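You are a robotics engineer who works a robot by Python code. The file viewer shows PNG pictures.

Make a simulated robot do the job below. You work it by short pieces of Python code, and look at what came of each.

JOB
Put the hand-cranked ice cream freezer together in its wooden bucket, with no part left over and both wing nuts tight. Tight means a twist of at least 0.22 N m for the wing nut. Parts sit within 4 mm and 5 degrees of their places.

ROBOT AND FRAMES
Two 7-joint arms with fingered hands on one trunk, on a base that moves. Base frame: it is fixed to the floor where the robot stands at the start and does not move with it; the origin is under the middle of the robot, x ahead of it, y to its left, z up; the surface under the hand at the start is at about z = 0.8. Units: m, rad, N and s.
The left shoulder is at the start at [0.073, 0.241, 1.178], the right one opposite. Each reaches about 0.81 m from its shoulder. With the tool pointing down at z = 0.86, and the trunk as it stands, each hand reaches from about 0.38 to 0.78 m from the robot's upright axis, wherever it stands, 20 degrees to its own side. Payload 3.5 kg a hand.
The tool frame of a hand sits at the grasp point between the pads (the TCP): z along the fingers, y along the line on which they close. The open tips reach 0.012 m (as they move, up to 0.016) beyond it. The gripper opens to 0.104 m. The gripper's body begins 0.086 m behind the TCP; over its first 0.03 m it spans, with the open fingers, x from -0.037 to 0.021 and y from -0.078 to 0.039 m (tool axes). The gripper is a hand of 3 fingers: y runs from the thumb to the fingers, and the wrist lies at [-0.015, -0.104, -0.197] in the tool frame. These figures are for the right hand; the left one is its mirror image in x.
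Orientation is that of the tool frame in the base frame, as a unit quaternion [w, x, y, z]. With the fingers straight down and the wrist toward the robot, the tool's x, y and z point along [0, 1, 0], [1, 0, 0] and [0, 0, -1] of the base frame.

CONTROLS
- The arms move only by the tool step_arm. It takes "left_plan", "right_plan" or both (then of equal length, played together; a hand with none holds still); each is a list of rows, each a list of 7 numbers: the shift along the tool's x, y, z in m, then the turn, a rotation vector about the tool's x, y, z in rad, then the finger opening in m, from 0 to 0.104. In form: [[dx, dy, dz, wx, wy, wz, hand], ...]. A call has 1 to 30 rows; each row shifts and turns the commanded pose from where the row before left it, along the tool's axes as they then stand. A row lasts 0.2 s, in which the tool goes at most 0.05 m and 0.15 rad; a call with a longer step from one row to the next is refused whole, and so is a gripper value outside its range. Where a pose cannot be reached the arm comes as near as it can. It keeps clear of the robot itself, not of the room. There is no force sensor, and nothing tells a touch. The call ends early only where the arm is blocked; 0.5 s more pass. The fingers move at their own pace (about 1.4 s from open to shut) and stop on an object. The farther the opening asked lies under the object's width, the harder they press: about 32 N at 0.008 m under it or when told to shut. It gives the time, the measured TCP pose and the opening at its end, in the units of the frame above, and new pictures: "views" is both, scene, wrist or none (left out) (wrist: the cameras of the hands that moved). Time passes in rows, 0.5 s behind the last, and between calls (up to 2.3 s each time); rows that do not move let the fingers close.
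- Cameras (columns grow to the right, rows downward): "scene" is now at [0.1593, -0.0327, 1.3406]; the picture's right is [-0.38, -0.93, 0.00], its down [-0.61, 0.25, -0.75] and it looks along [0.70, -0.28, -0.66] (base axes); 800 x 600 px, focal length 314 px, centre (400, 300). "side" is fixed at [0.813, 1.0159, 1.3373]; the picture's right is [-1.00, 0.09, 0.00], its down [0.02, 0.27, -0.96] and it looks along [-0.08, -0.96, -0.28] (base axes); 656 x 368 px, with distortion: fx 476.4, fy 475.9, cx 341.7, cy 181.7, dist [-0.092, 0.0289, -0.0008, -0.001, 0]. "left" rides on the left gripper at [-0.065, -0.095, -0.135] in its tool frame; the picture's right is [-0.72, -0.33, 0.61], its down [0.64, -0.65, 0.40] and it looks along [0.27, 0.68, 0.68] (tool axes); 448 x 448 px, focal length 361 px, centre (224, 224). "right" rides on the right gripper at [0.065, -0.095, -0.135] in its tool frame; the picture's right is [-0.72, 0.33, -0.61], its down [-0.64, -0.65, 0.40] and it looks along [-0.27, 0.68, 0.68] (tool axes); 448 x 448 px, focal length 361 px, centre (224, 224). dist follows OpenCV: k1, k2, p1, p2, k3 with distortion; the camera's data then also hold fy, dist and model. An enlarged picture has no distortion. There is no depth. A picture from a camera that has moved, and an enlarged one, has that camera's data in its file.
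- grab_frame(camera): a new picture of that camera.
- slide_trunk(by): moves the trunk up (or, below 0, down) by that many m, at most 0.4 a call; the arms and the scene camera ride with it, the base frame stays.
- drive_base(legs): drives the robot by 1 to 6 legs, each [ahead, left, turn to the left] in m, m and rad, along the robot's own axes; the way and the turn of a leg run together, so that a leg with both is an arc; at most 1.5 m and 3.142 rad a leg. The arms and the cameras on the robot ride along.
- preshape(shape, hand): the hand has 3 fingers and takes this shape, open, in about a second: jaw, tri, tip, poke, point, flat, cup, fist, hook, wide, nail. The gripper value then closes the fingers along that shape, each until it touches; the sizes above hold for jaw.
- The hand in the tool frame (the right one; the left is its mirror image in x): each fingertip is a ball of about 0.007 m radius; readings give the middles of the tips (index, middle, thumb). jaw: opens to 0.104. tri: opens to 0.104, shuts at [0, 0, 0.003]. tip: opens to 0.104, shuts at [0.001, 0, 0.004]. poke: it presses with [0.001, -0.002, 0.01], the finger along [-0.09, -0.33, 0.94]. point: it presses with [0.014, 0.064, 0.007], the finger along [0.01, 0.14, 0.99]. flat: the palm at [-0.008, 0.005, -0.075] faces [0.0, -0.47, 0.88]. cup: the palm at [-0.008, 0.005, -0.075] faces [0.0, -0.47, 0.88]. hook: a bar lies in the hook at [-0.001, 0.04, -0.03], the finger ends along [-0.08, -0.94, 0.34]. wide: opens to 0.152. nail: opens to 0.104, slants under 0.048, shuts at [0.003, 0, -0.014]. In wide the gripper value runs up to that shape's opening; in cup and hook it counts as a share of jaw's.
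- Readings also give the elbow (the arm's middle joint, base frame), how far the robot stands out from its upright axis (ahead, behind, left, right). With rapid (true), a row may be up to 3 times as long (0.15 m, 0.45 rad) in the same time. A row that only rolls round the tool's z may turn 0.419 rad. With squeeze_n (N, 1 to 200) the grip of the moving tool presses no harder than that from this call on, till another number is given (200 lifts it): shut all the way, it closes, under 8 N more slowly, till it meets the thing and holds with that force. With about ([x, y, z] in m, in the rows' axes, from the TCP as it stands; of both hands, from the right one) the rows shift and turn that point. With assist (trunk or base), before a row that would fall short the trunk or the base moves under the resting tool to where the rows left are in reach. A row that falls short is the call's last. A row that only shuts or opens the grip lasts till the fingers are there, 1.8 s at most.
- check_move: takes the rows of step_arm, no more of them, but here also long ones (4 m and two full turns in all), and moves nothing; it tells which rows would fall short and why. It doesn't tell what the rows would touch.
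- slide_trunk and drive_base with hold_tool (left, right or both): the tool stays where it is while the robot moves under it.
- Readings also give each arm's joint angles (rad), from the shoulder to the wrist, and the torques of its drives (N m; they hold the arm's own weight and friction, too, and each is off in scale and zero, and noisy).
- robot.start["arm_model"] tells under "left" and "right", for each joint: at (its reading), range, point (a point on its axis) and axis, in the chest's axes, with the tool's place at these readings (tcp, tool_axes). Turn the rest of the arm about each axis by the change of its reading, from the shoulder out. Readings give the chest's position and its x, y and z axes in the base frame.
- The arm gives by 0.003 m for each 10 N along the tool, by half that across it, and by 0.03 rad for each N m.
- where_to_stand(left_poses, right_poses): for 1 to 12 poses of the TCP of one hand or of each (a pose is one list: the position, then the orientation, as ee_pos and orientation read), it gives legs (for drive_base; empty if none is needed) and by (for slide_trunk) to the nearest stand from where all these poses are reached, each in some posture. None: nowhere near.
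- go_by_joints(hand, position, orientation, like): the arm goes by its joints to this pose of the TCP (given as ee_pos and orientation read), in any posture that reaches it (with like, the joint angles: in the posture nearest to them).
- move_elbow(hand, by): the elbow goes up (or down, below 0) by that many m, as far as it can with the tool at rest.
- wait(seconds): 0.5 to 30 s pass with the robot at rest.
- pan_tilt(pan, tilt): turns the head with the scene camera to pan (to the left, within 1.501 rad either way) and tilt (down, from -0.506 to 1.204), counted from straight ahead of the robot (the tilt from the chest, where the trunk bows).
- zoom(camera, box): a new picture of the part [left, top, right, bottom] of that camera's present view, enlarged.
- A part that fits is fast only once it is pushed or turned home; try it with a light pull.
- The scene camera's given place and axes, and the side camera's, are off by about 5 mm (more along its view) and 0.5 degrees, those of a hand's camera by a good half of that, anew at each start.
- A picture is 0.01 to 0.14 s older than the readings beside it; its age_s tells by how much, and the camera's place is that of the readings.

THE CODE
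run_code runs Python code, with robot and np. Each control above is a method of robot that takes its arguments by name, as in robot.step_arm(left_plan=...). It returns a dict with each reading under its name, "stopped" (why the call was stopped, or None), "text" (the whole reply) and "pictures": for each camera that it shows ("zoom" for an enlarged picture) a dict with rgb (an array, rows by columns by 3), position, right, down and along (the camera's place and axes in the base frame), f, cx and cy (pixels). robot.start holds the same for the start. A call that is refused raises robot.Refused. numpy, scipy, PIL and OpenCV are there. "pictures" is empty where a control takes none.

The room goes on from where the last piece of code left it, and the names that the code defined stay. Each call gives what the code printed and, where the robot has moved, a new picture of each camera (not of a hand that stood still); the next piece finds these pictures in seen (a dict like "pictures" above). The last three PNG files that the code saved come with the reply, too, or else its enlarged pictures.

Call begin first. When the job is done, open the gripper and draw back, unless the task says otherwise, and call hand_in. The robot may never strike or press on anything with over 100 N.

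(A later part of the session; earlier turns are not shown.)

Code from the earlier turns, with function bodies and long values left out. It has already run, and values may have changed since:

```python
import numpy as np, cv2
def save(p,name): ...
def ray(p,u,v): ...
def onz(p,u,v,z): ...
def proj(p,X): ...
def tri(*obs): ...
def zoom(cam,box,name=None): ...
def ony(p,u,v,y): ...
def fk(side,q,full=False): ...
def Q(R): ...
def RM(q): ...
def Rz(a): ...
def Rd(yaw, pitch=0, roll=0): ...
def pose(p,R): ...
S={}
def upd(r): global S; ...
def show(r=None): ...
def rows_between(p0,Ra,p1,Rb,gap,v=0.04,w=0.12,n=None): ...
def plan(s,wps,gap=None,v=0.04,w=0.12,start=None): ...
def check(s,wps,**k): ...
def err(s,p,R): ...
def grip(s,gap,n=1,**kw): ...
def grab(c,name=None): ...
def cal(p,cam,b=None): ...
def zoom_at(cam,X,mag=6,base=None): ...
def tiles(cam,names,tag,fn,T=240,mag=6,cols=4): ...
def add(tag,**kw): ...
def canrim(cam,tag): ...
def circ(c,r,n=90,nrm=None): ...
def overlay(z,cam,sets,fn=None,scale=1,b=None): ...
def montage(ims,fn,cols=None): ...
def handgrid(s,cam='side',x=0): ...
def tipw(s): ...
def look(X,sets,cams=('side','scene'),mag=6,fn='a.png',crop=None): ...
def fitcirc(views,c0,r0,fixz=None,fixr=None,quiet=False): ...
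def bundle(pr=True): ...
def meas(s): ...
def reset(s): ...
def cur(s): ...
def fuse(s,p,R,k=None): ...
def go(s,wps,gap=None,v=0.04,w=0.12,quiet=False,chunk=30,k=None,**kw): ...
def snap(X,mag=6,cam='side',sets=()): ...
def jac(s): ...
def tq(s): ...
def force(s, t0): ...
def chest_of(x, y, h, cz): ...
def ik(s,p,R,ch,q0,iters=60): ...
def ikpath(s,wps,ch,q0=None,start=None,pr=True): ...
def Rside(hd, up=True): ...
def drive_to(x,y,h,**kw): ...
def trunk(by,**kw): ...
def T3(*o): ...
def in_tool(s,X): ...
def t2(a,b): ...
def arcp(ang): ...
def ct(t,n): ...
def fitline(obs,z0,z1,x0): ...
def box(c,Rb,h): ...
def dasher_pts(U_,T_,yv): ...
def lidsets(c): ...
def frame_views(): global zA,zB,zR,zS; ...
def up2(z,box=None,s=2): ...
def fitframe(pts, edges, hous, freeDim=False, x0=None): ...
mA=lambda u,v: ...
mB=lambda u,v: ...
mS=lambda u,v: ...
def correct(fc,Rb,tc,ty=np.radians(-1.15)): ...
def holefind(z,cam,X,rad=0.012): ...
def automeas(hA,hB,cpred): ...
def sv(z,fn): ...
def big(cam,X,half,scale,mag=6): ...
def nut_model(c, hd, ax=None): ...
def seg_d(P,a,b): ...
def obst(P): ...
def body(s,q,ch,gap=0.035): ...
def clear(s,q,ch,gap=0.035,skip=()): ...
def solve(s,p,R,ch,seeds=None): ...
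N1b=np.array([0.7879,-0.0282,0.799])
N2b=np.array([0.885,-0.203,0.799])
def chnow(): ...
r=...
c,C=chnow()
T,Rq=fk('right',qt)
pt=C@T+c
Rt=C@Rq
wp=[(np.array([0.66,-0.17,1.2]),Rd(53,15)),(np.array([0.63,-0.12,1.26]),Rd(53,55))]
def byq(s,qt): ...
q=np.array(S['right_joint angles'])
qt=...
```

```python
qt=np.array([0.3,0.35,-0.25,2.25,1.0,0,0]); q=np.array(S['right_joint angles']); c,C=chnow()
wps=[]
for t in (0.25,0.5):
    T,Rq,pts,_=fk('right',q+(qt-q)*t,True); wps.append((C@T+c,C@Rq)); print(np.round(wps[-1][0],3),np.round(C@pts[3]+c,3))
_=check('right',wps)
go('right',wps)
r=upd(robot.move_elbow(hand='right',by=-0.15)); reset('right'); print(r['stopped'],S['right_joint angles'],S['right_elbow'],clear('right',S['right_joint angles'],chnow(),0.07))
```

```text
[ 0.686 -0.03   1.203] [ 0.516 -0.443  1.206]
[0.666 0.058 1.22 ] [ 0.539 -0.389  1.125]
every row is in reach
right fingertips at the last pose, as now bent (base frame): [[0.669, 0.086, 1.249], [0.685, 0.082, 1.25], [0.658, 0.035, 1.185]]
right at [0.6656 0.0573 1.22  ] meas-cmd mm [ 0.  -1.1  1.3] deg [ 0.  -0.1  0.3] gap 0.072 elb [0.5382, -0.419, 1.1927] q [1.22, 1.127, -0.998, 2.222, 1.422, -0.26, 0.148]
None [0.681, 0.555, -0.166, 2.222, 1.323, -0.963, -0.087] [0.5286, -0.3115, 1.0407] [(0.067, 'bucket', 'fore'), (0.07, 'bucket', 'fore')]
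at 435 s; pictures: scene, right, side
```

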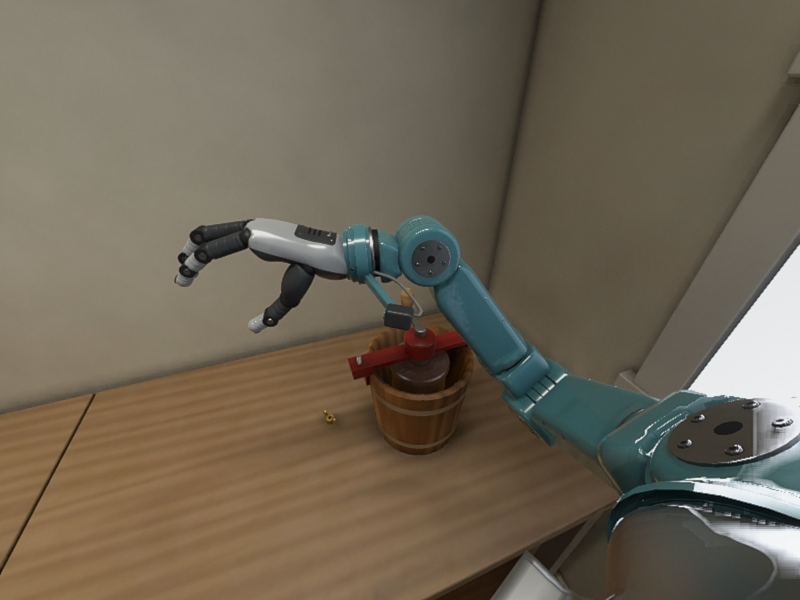

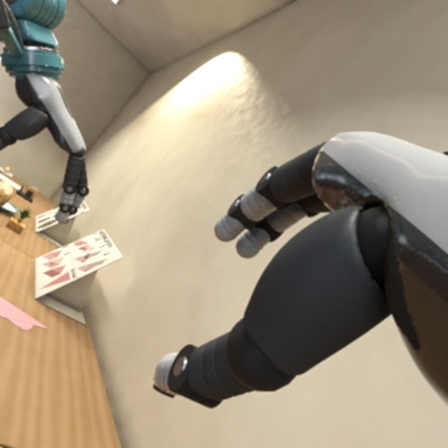

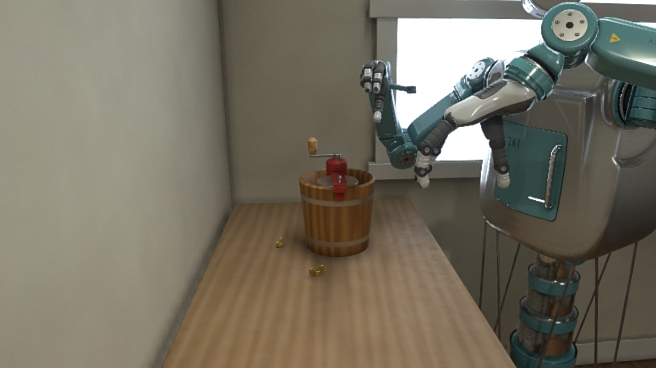

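```python
qt=np.array([0.2,0.35,-0.15,2.35,1.3,-0.7,0]); c,C=chnow()
T,Rq,pts,_=fk('right',qt,True); wp=[(C@T+c,C@Rq)]; print(np.round(wp[0][0],3),np.round(C@pts[3]+c,3))
_=check('right',wp)
go('right',wp)
r=upd(robot.move_elbow(hand='right',by=-0.1)); reset('right'); q=np.array(S['right_joint angles']); print(r['stopped'],q,S['right_elbow'],clear('right',q,chnow(),0.07),S['stands out'])
for st in [(0.2,0,0.1,1.245),(0.2,0,-0.1,1.245),(0.2,-0.05,-0.25,1.245),(0.22,-0.1,-0.55,1.19)]:
    ch=chest_of(*st); T,Rq,pts,_=fk('right',q,True); print(st,np.round(ch[1]@T+ch[0],3),np.round(ch[1]@pts[3]+ch[0],3),clear('right',q,ch,0.07), clear('left',np.array(S['left_joint angles']),ch,0.1),np.round(ch[1]@fk('left',S['left_joint angles'])[0]+ch[0],3))
```

```text
[0.601 0.079 1.161] [ 0.408 -0.289  0.964]
every row is in reach
right fingertips at the last pose, as now bent (base frame): [[0.616, 0.098, 1.194], [0.631, 0.095, 1.186], [0.578, 0.069, 1.126]]
right at [0.601  0.0796 1.1619] meas-cmd mm [0.8 1.8 2. ] deg [ 0.2 -0.1 -0.5] gap 0.072 elb [0.4096, -0.2872, 0.9618] q [0.202, 0.342, -0.154, 2.354, 1.272, -0.698, 0.017]
None [ 0.183  0.12  -0.033  2.354  1.264 -0.929 -0.08 ] [0.3832, -0.2314, 0.9461] [(0.094, 'bucket', 'fore'), (0.1, 'bucket', 'fore')] [0.584, 0.24, 0.571, 0.326]
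(0.2, 0, 0.1, 1.245) [ 0.614 -0.007  1.16 ] [ 0.337 -0.263  0.947] [(0.118, 'bucket', 'fore'), (0.122, 'bucket', 'wrist')] [(0.305, 'wallB', 'fing'), (0.305, 'wallB', 'fing')] [0.681 0.318 1.159]
(0.2, 0, -0.1, 1.245) [ 0.604 -0.089  1.16 ] [ 0.282 -0.285  0.947] [(0.146, 'bucket', 'thumb'), (0.146, 'bucket', 'thumb')] [(0.254, 'wallB', 'fing'), (0.254, 'wallB', 'fing')] [0.735 0.217 1.159]
(0.2, -0.05, -0.25, 1.245) [ 0.586 -0.198  1.16 ] [ 0.238 -0.344  0.947] [(0.144, 'bucket', 'thumb'), (0.152, 'bucket', 'thumb')] [(0.21, 'bar', 'fing'), (0.229, 'bar', 'fing')] [0.761 0.084 1.159]
(0.22, -0.1, -0.55, 1.19) [ 0.556 -0.362  1.09 ] [ 0.173 -0.394  0.889] [(0.08, 'wallR', 'wrist'), (0.085, 'wallR', 'fore')] [(0.041, 'crank', 'fing'), (0.05, 'crank', 'fing')] [ 0.806 -0.144  1.085]
at 437 s; pictures: scene, right, side
```

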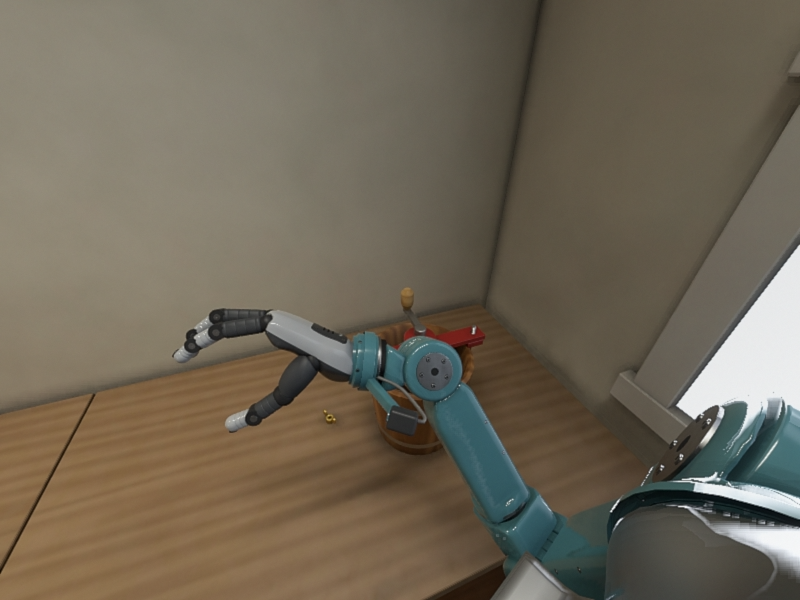

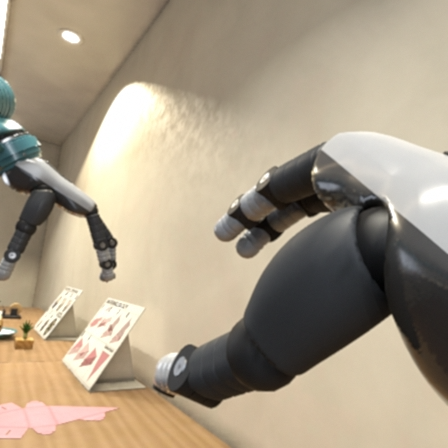

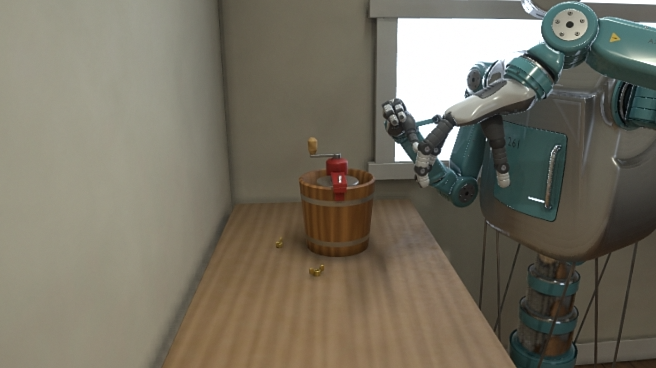

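```python
for st in [(0.21,-0.1,0.31,1.245),(0.21,-0.1,-0.05,1.245),(0.21,-0.1,-0.42,1.245)]:
    ch=chest_of(*st); print(st,clear('right',np.array(S['right_joint angles']),ch,0.07), clear('left',np.array(S['left_joint angles']),ch,0.1),np.round(ch[1]@fk('left',S['left_joint angles'])[0]+ch[0],3))
r=drive_to(0.205,-0.1,-0.42); print(r['stopped'],S['robot x, y, heading'],S['chest position'])
upd(robot.pan_tilt(pan=0.35,tilt=0.6)); print(S['left_ee_pos'],S['right_ee_pos'],S['right_elbow'])
```

```text
(0.21, -0.1, 0.31, 1.245) [(0.087, 'bucket', 'fore'), (0.092, 'bucket', 'fore')] [(0.372, 'wallB', 'fing'), (0.372, 'wallB', 'fing')] [0.614 0.312 1.159]
(0.21, -0.1, -0.05, 1.245) [(0.129, 'housing', 'thumb'), (0.132, 'bucket', 'thumb')] [(0.251, 'bar', 'fing'), (0.255, 'wallB', 'fing')] [0.733 0.143 1.159]
(0.21, -0.1, -0.42, 1.245) [(0.107, 'wallR', 'wrist'), (0.112, 'wallR', 'fore')] [(0.12, 'crank', 'fing'), (0.136, 'crank', 'fing')] [ 0.786 -0.063  1.159]
drive took 3.2
None [0.2081, -0.0997, -0.425] [0.238, -0.1108, 1.2452]
[0.7813, -0.0634, 1.1601] [0.5593, -0.3096, 1.1607] [0.1935, -0.3954, 0.9461]
at 442 s; pictures: scene, right, left, side
```

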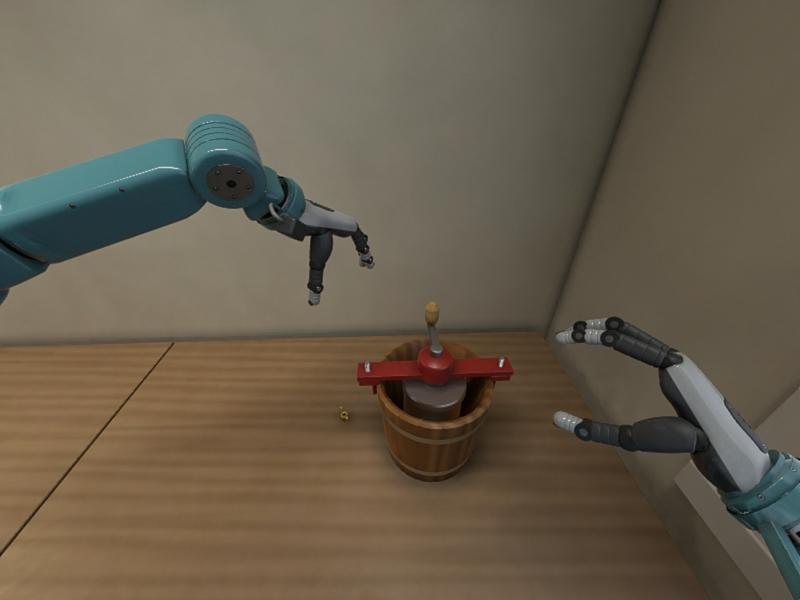

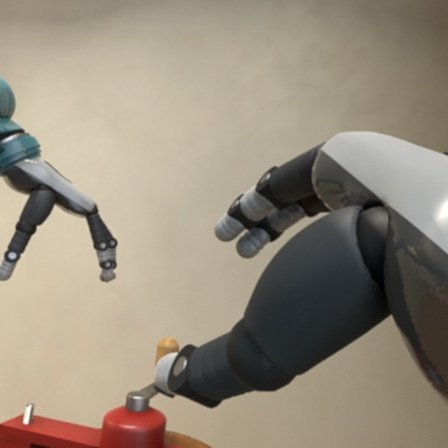

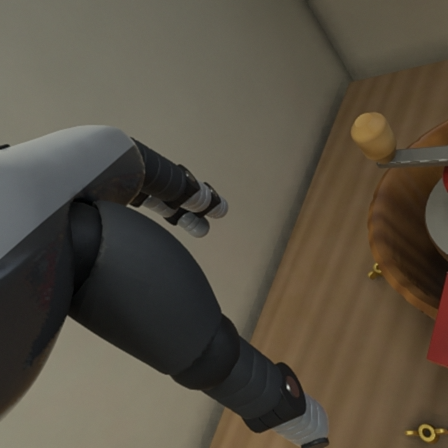

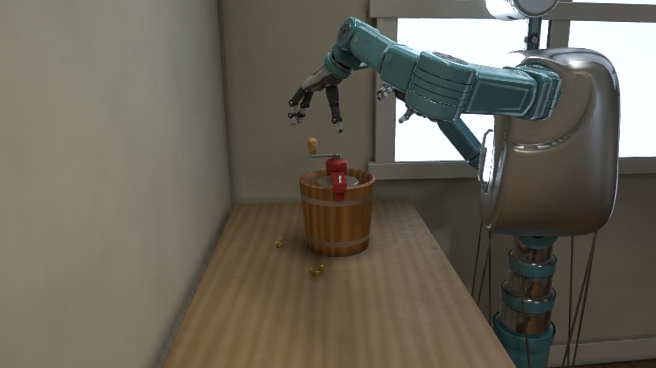

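```python
R1=Rd(-62); off=np.array([0.0015,0.001,0])
pg=N1b+np.array([0,0,0.0135])-R1@off
wps=[(np.array([0.79,0.0,1.12]),Rd(-50)),(pg+[0,0.02,0.16],R1),(pg+[0,0,0.04],R1)]
q=np.array(S['left_joint angles'])
for w_ in wps+[(pg,R1)]:
    q,_=ikpath('left',[w_],chnow(),q0=q); print(clear('left',q,chnow()))
_=check('left',wps)
go('left',wps,gap=0.036,v=0.03,squeeze_n=10)
print(S['left_fingertips'],clear('left',S['left_joint angles'],chnow()))
def nutview(nb,hd,s='left',cams=('side','scene','left'),fn='a.png',extra=(),up=0.015,mag=6):
    ims=[];zs={}
    tips=np.array(tipw(s))
    for c_ in cams:
        X=np.array(nb)+[0,0,up]
        if c_ in('side','scene'): z=big(c_,X,130,2)
        else:
            z=zoom_at(c_,X,mag=2.5)
            if z is None: continue
            z['cam']=c_
        zs[c_]=z; ims.append(overlay(z,c_,nut_model(np.array(nb),hd)+[tips]+list(extra)))
    montage(ims,fn); return zs
zs=nutview(N1b,28,up=0.025)
```

```text
left [0.79 0.   1.12] err 0.0001 0.0001 q [ 1.78  1.29 -1.46  1.89  1.56 -1.13  0.18] elb [0.573 0.31  1.259] min y 0.297
[(0.137, 'bar', 'fing'), (0.154, 'bar', 'thumb')]
left [ 0.7861 -0.008   0.9725] err 0.0001 0.0001 q [ 1.5   1.26 -1.61  1.82  1.55 -0.75 -0.13] elb [0.577 0.305 1.222] min y 0.305
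[(0.052, 'bar', 'fing'), (0.052, 'bar', 'fing')]
left [ 0.7861 -0.028   0.8525] err 0.0001 0.0001 q [ 1.29  1.09 -1.71  1.63  1.42 -0.47 -0.11] elb [0.599 0.268 1.178] min y 0.268
[(0.044, 'bar', 'knuck'), (0.044, 'bar', 'palm')]
left [ 0.7861 -0.028   0.8125] err 0.0001 0.0001 q [ 1.22  1.02 -1.73  1.52  1.44 -0.38 -0.16] elb [0.602 0.255 1.16 ] min y 0.255
[(0.05, 'bucket', 'knuck'), (0.053, 'bucket', 'fing')]
every row is in reach
left fingertips at the last pose, as now bent (base frame): [[0.808, -0.081, 0.85], [0.823, -0.074, 0.849], [0.758, 0.026, 0.851]]
left at [ 0.7841 -0.027   0.852 ] meas-cmd mm [-4.   2.1 -0.9] deg [ 0.1 -0.2  0. ] gap 0.0365 elb [0.5945, 0.2717, 1.1783] q [1.288, 1.101, -1.716, 1.648, 1.396, -0.461, -0.086]
[[-0.0065, 0.0247, 0.0033], [0.0113, 0.0251, 0.0045], [-0.0002, -0.0254, 0.0033]] [(0.042, 'bar', 'knuck'), (0.044, 'bar', 'palm')]
at 445 s; pictures: scene, left, side, a.png
```

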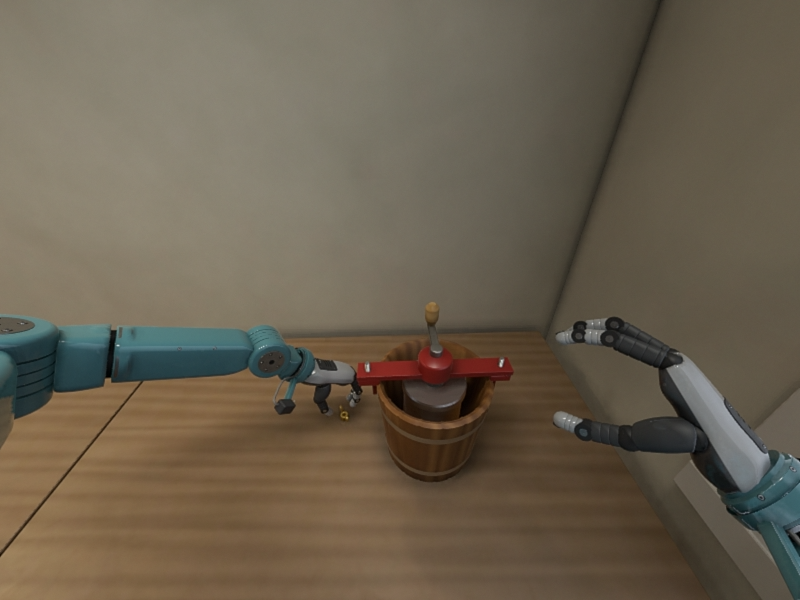

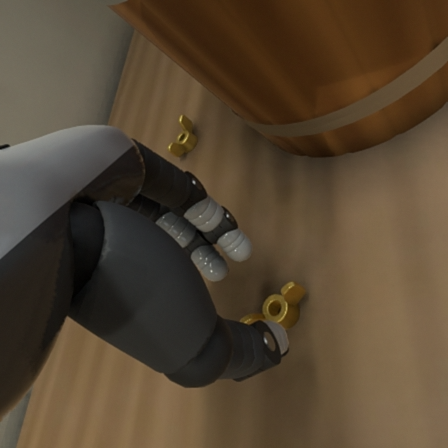

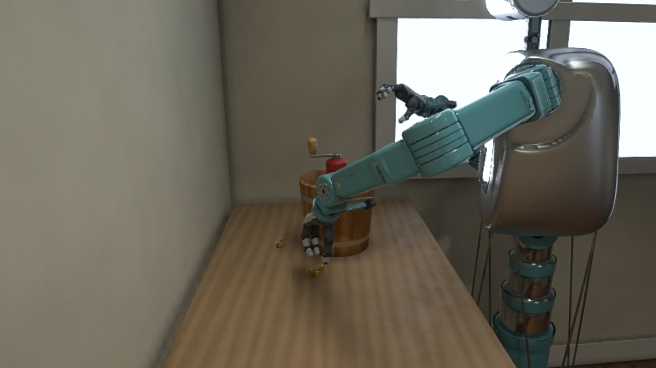

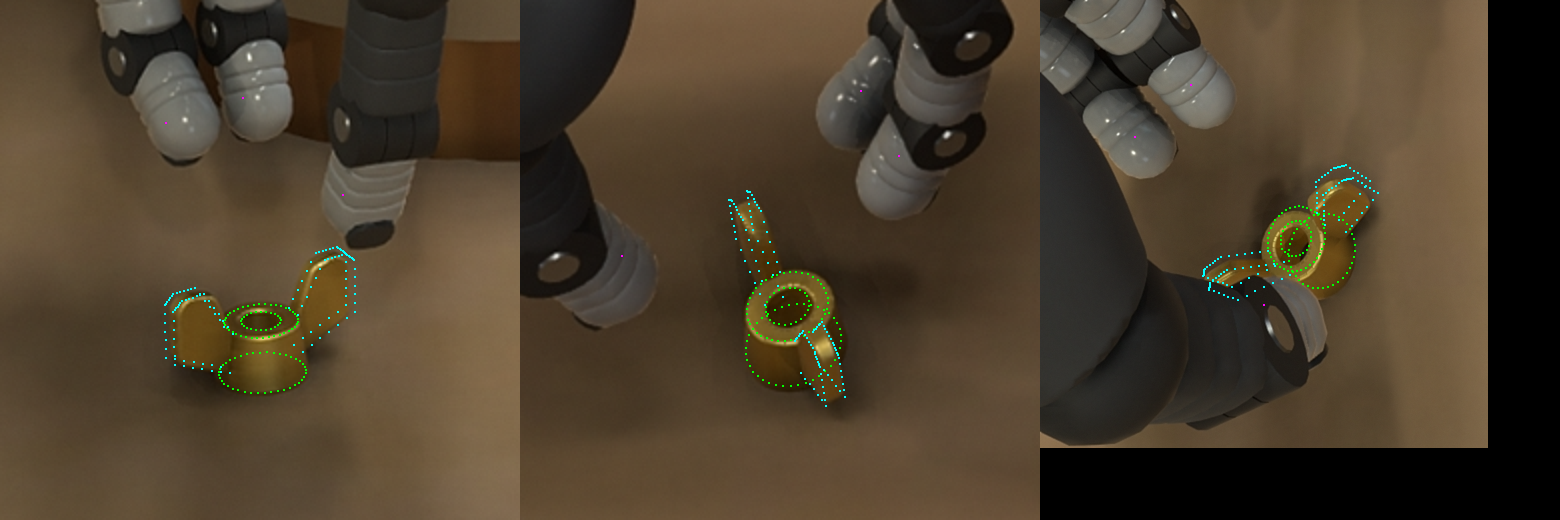

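```python
cs,cc=cal(zs['side'],'side'),cal(zs['scene'],'scene')
vis=[tri((cs,258,106),(cc,371,184)),tri((cs,183,124),(cc,331,113)),tri((cs,360,205),(cc,100,282))]
for v,t in zip(vis,tipw('left')): print(np.round(v[0],4),v[1],np.round((v[0]-t)*1000,1))
hub=tri((cs,260,321),(cc,267,307)); print(hub)
vt=np.array([v[0] for v in vis]); mid=((vt[0]+vt[1])/2+vt[2])/2; d=(vt[0]+vt[1])/2-vt[2]; print(mid,np.degrees(np.arctan2(d[1],d[0])),cur('left')[0],meas('left')[0])
# N2 from the left camera
zl=zoom_at('left',N2b+[0,0,0.012],mag=6); overlay(zl,'left',nut_model(N2b,72.5),'b.png')
```

```text
[ 0.7865 -0.0505  0.847 ] [0.0008, 0.0008] [-3.5  1.3 -1.7]
[ 0.802  -0.0424  0.8475] [0.0007, 0.0007] [-3.9  1.5 -0. ]
[ 0.7686 -0.0043  0.8466] [0.0002, 0.0002] [-3.4  0.3 -2.1]
(array([ 0.7881, -0.0281,  0.8105]), [0.0002, 0.0002])
[ 0.7814 -0.0254  0.8469] -58.62680122249792 [ 0.7841 -0.027   0.852 ] [ 0.7821 -0.0259  0.8516]
at 445 s; pictures: b.png
```

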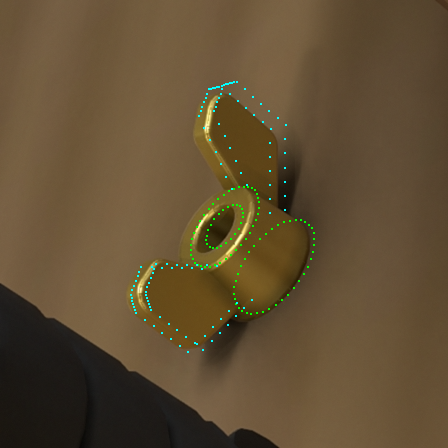

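```python
p,R=cur('left')
go('left',[(p+[0.0062,-0.0018,-0.01],R),(p+[0.0062,-0.0018,-0.031],R)],v=0.008,k=0)
t0=tq('left')
zs=nutview(N1b,28,up=0.015)
```

```text
left at [ 0.7903 -0.0288  0.821 ] meas-cmd mm [ 0.6 -0.7  0.3] deg [ 0.  -0.1 -0.1] gap 0.0365 elb [0.6033, 0.2539, 1.1665] q [1.229, 1.031, -1.712, 1.529, 1.459, -0.407, -0.176]
at 447 s; pictures: scene, left, side, a.png
```

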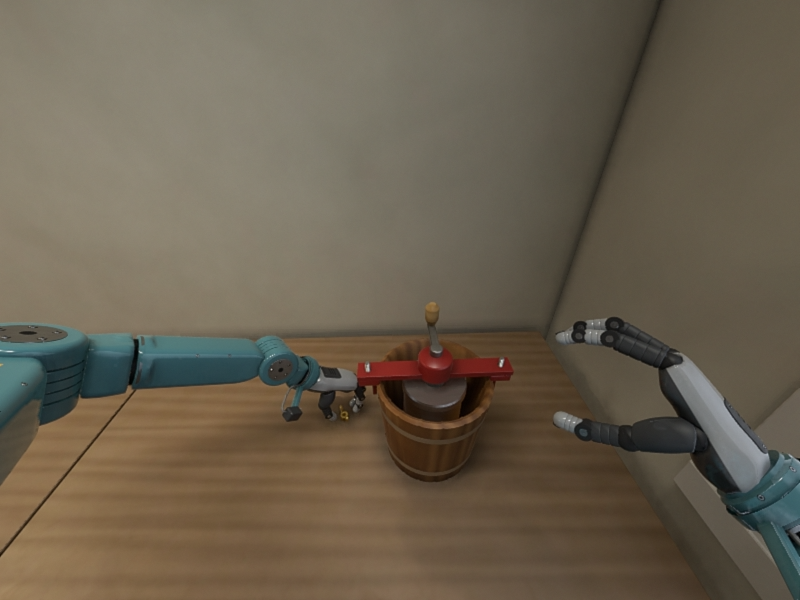

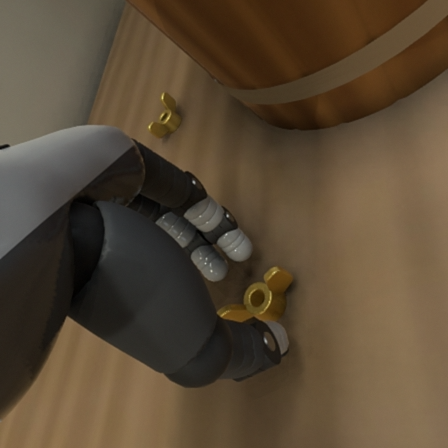

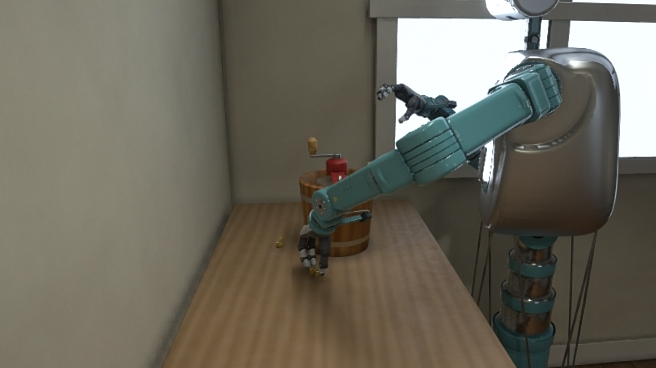

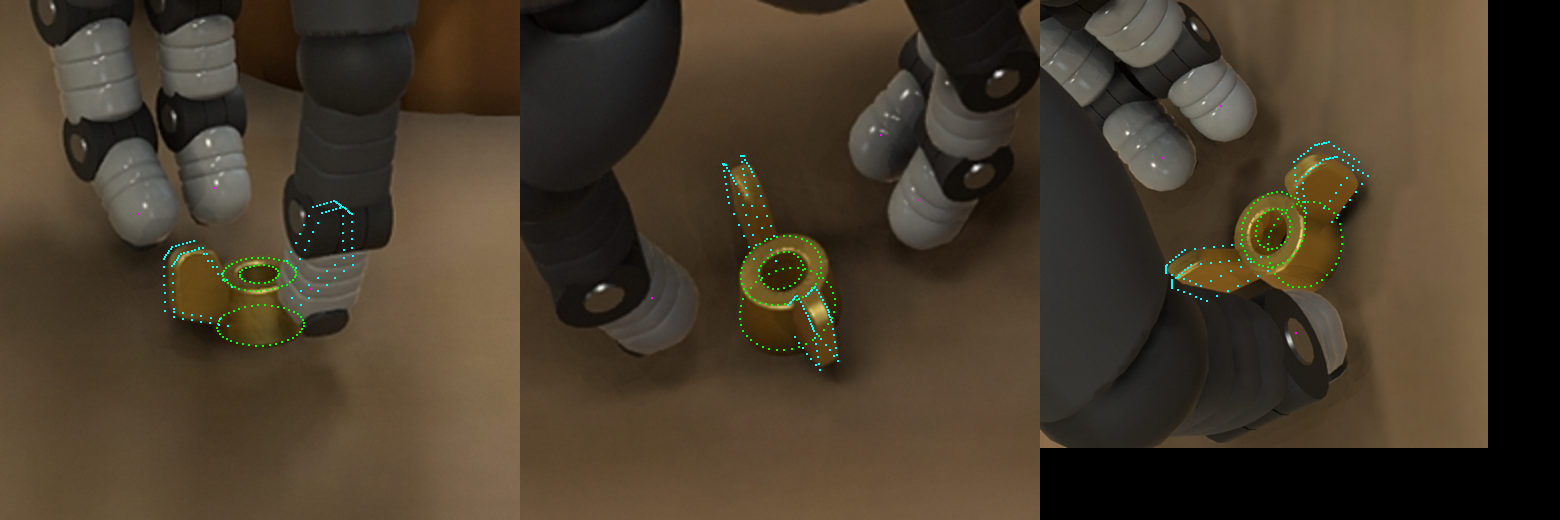

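```python
cs,cc=cal(zs['side'],'side'),cal(zs['scene'],'scene')
vis=[tri((cs,218,191),(cc,401,215)),tri((cs,141,211),(cc,362,147)),tri((cs,320,293),(cc,139,312))]
for v,t in zip(vis,tipw('left')): print(np.round(v[0],4),v[1],np.round((v[0]-t)*1000,1))
hub=tri((cs,258,274),(cc,262,271)); print(hub)
vt=np.array([v[0] for v in vis]); mid=((vt[0]+vt[1])/2+vt[2])/2; d=(vt[0]+vt[1])/2-vt[2]; print(mid,np.degrees(np.arctan2(d[1],d[0])),cur('left')[0],meas('left')[0]); print(np.round((hub[0]-mid)@cur('left')[1]*1000,1))
```

```text
[ 0.7949 -0.0542  0.8164] [0.0008, 0.0008] [-1.2 -0.5 -1.4]
[ 0.8108 -0.046   0.8164] [0.001, 0.001] [-1.2 -0.4 -0.2]
[ 0.7765 -0.0077  0.8162] [0.0, 0.0] [-1.7 -1.3 -1.5]
(array([ 0.7881, -0.0283,  0.8105]), [0.0002, 0.0002])
[ 0.7897 -0.0289  0.8163] -58.09761481068647 [ 0.7903 -0.0288  0.821 ] [ 0.7909 -0.0295  0.8213]
[-1.1 -1.2  5.8]
at 447 s; pictures: none, as the robot has not moved
```

```python
p,R=cur('left')
go('left',[(p+R@np.array([-0.0008,-0.0018,0])+[0,0,-0.0075],R)],v=0.004,k=0)
print('F',np.round(force('left',t0),1))
grip('left',0.0,squeeze_n=7)
grip('left',0.0,n=3,squeeze_n=14)
zs=nutview(N1b,28,up=0.015)
```

```text
left at [ 0.7888 -0.0275  0.8135] meas-cmd mm [ 1.7 -0.4  2.1] deg [ 0.  -0.1 -0.1] gap 0.0365 elb [0.6032, 0.2555, 1.1609] q [1.213, 1.025, -1.712, 1.515, 1.461, -0.393, -0.185]
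F [ 0.7 -1.1 -1.9]
left gap 0.0083 tips [[-0.0074, 0.0094, 0.0046], [0.0109, 0.0078, 0.0031], [0.0001, -0.0162, 0.0029]] pos [0.7904, -0.0277, 0.8156]
left gap 0.0073 tips [[-0.0062, 0.0073, 0.0041], [0.0113, 0.0066, 0.0037], [0.0011, -0.0144, 0.0029]] pos [0.7904, -0.0278, 0.8157]
at 450 s; pictures: scene, left, side, a.png
```

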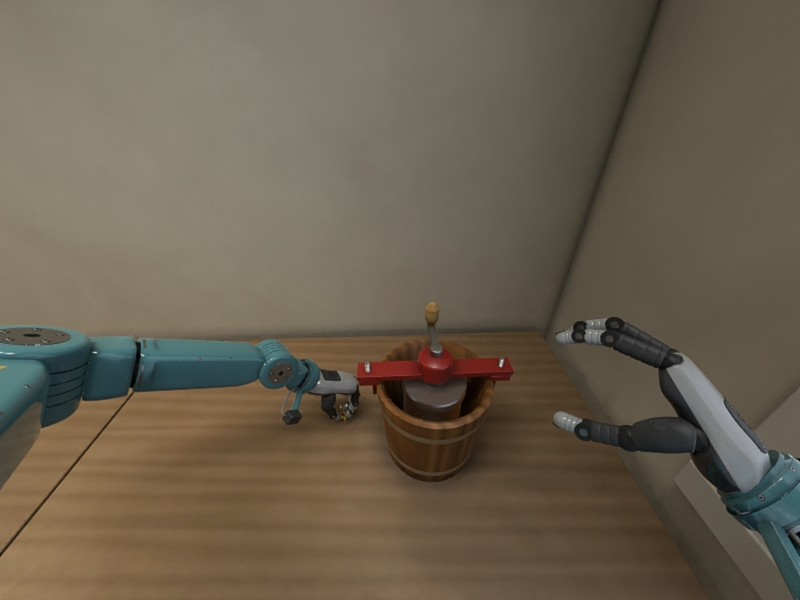

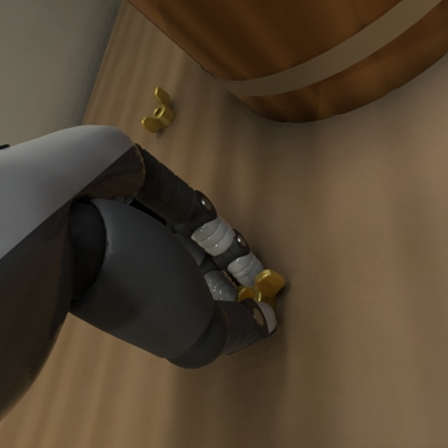

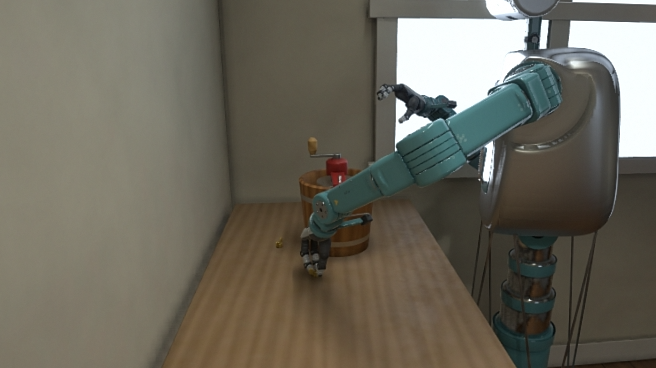

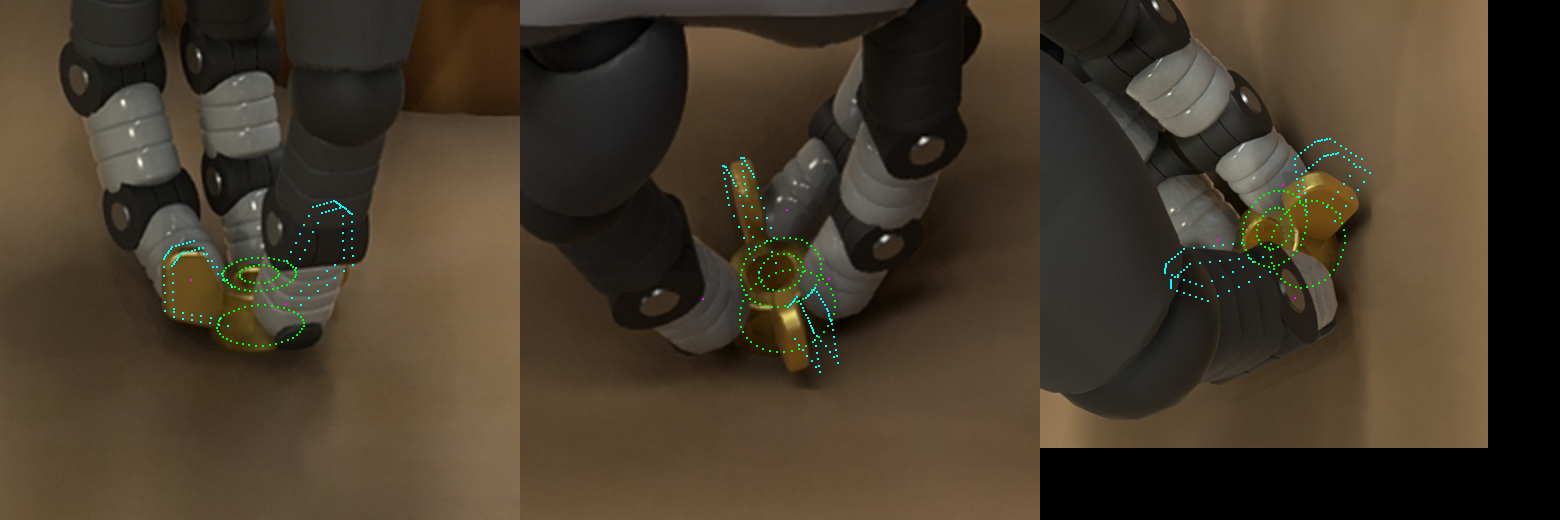

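```python
grip('left',0.026,squeeze_n=7)
t0=tq('left')
for i in range(2):
    p,R=cur('left')
    go('left',[(p+R@np.array([0,-0.001 if i==0 else 0,0])+[0,0,-0.0015],R)],v=0.002,k=0,quiet=True)
    f=force('left',t0); print(cur('left')[0],meas('left')[0],'F',np.round(f,1))
    if f[2]>3: break
zs=nutview(N1b,22,up=0.015)
```

```text
left gap 0.0261 tips [[-0.0057, 0.0202, 0.0043], [0.0109, 0.0204, 0.0037], [0.0, -0.0215, 0.0036]] pos [0.7904, -0.0278, 0.8155]
[ 0.7883 -0.0267  0.812 ] [ 0.7894 -0.0279  0.8127] F [-0.7  0.8  1.8]
[ 0.7883 -0.0267  0.8105] [ 0.7904 -0.0282  0.8127] F [-0.   0.1  1.9]
at 453 s; pictures: scene, left, side, a.png
```

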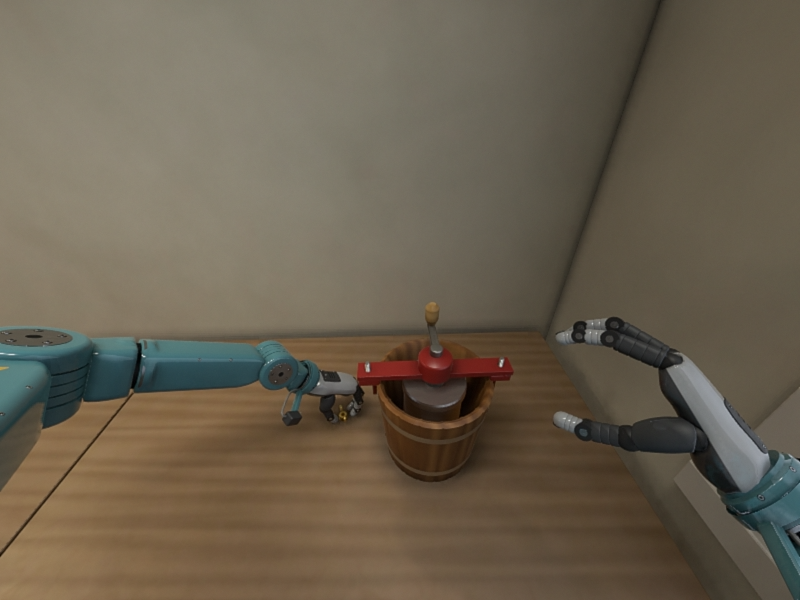

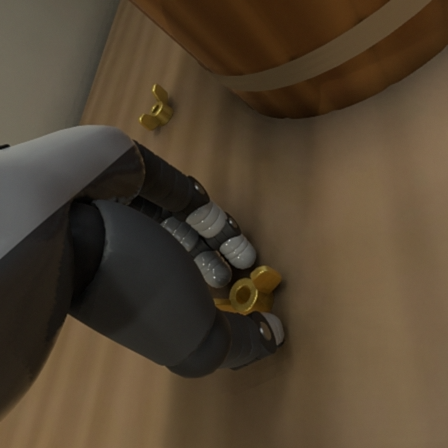

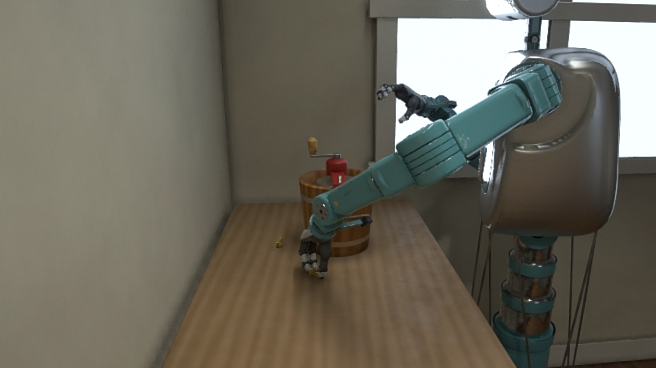

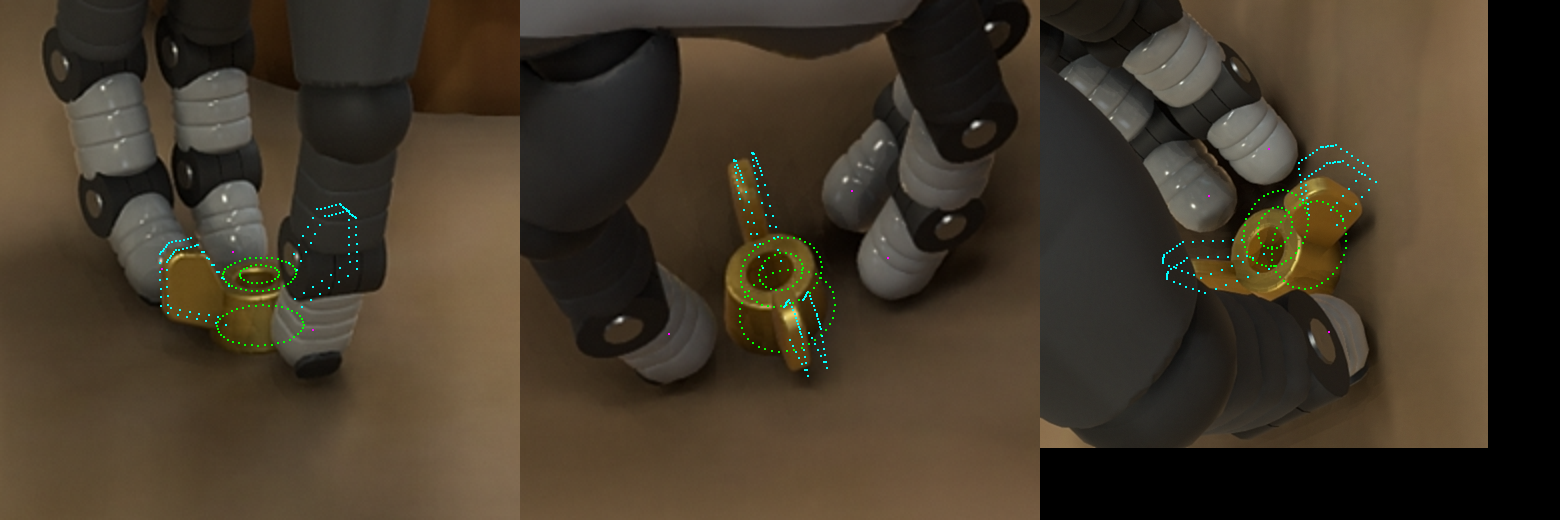

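```python
p,R=cur('left')
go('left',[(p+R@np.array([0,-0.003,0])+[0,0,0.0004],Rz(np.radians(-5))@R)],v=0.002,w=0.03,k=0)
grip('left',0.0,squeeze_n=7)
grip('left',0.0,n=3,squeeze_n=12)
zs=nutview(N1b+[0,0.003,0],22,up=0.015)
```

```text
left at [ 0.7869 -0.024   0.8109] meas-cmd mm [ 2.5 -1.2  1.8] deg [-0.2 -0.   0.3] gap 0.0257 elb [0.6022, 0.2542, 1.1538] q [1.182, 1.021, -1.67, 1.471, 1.656, -0.419, -0.459]
left gap 0.009 tips [[-0.0061, 0.011, 0.0045], [0.0112, 0.0099, 0.0038], [-0.0003, -0.013, 0.0031]] pos [0.7891, -0.0238, 0.8114]
left gap 0.0072 tips [[-0.0062, 0.0106, 0.004], [0.0113, 0.0085, 0.0039], [-0.0003, -0.013, 0.0031]] pos [0.7892, -0.024, 0.8114]
at 456 s; pictures: scene, left, side, a.png
```

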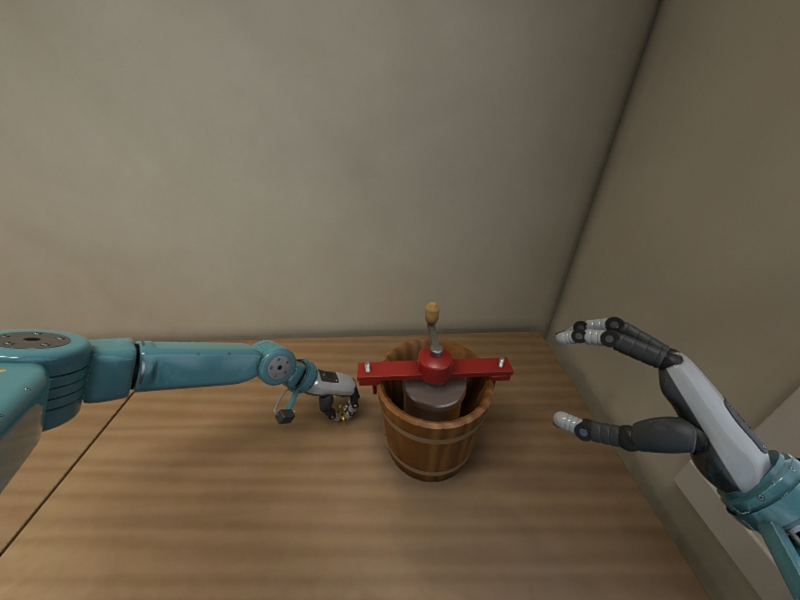

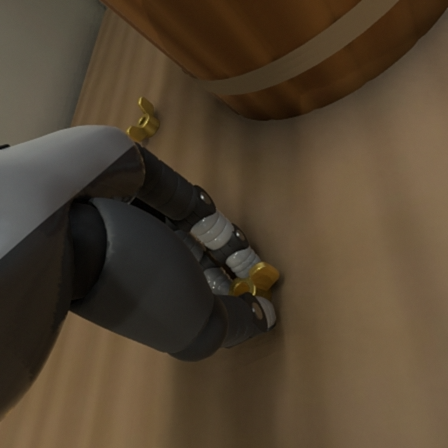

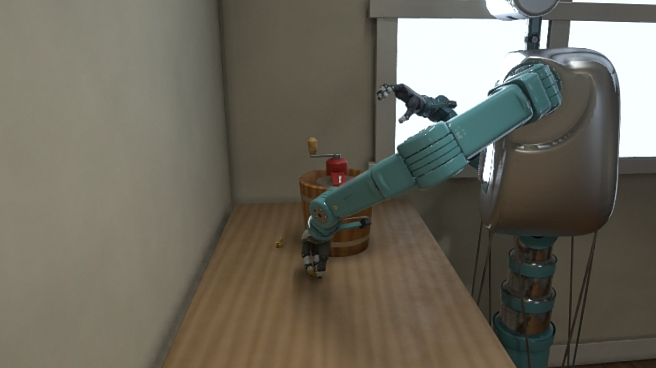

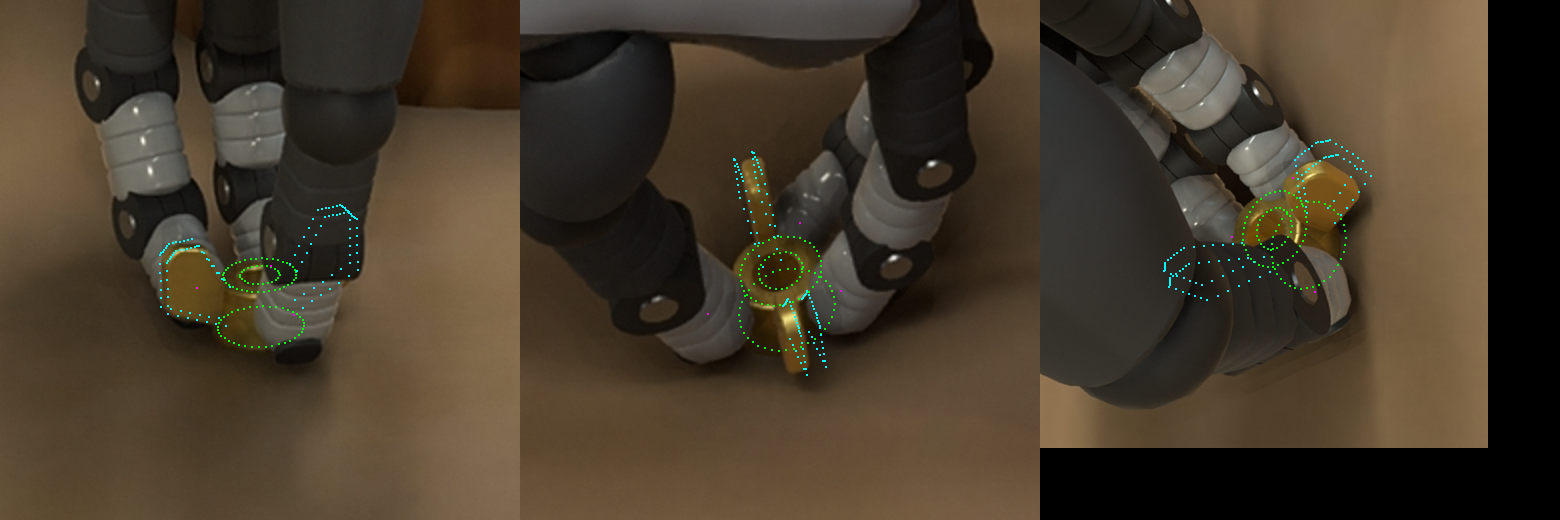

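```python
p0,R0_=cur('left')
go('left',[(p0+[0,0,0.02],R0_)],v=0.005,k=0)
print(S['left_fingertips'])
zs=nutview(N1b+[0,0.003,0.02],22,up=0.015)
```

```text
left at [ 0.7869 -0.024   0.8309] meas-cmd mm [ 1.3 -1.1  0.5] deg [-0.2 -0.3  0.3] gap 0.0068 elb [0.5992, 0.2611, 1.1638] q [1.218, 1.056, -1.667, 1.531, 1.614, -0.452, -0.401]
[[-0.0061, 0.011, 0.0043], [0.0111, 0.009, 0.0042], [-0.0003, -0.013, 0.0031]]
at 457 s; pictures: scene, left, side, a.png
```

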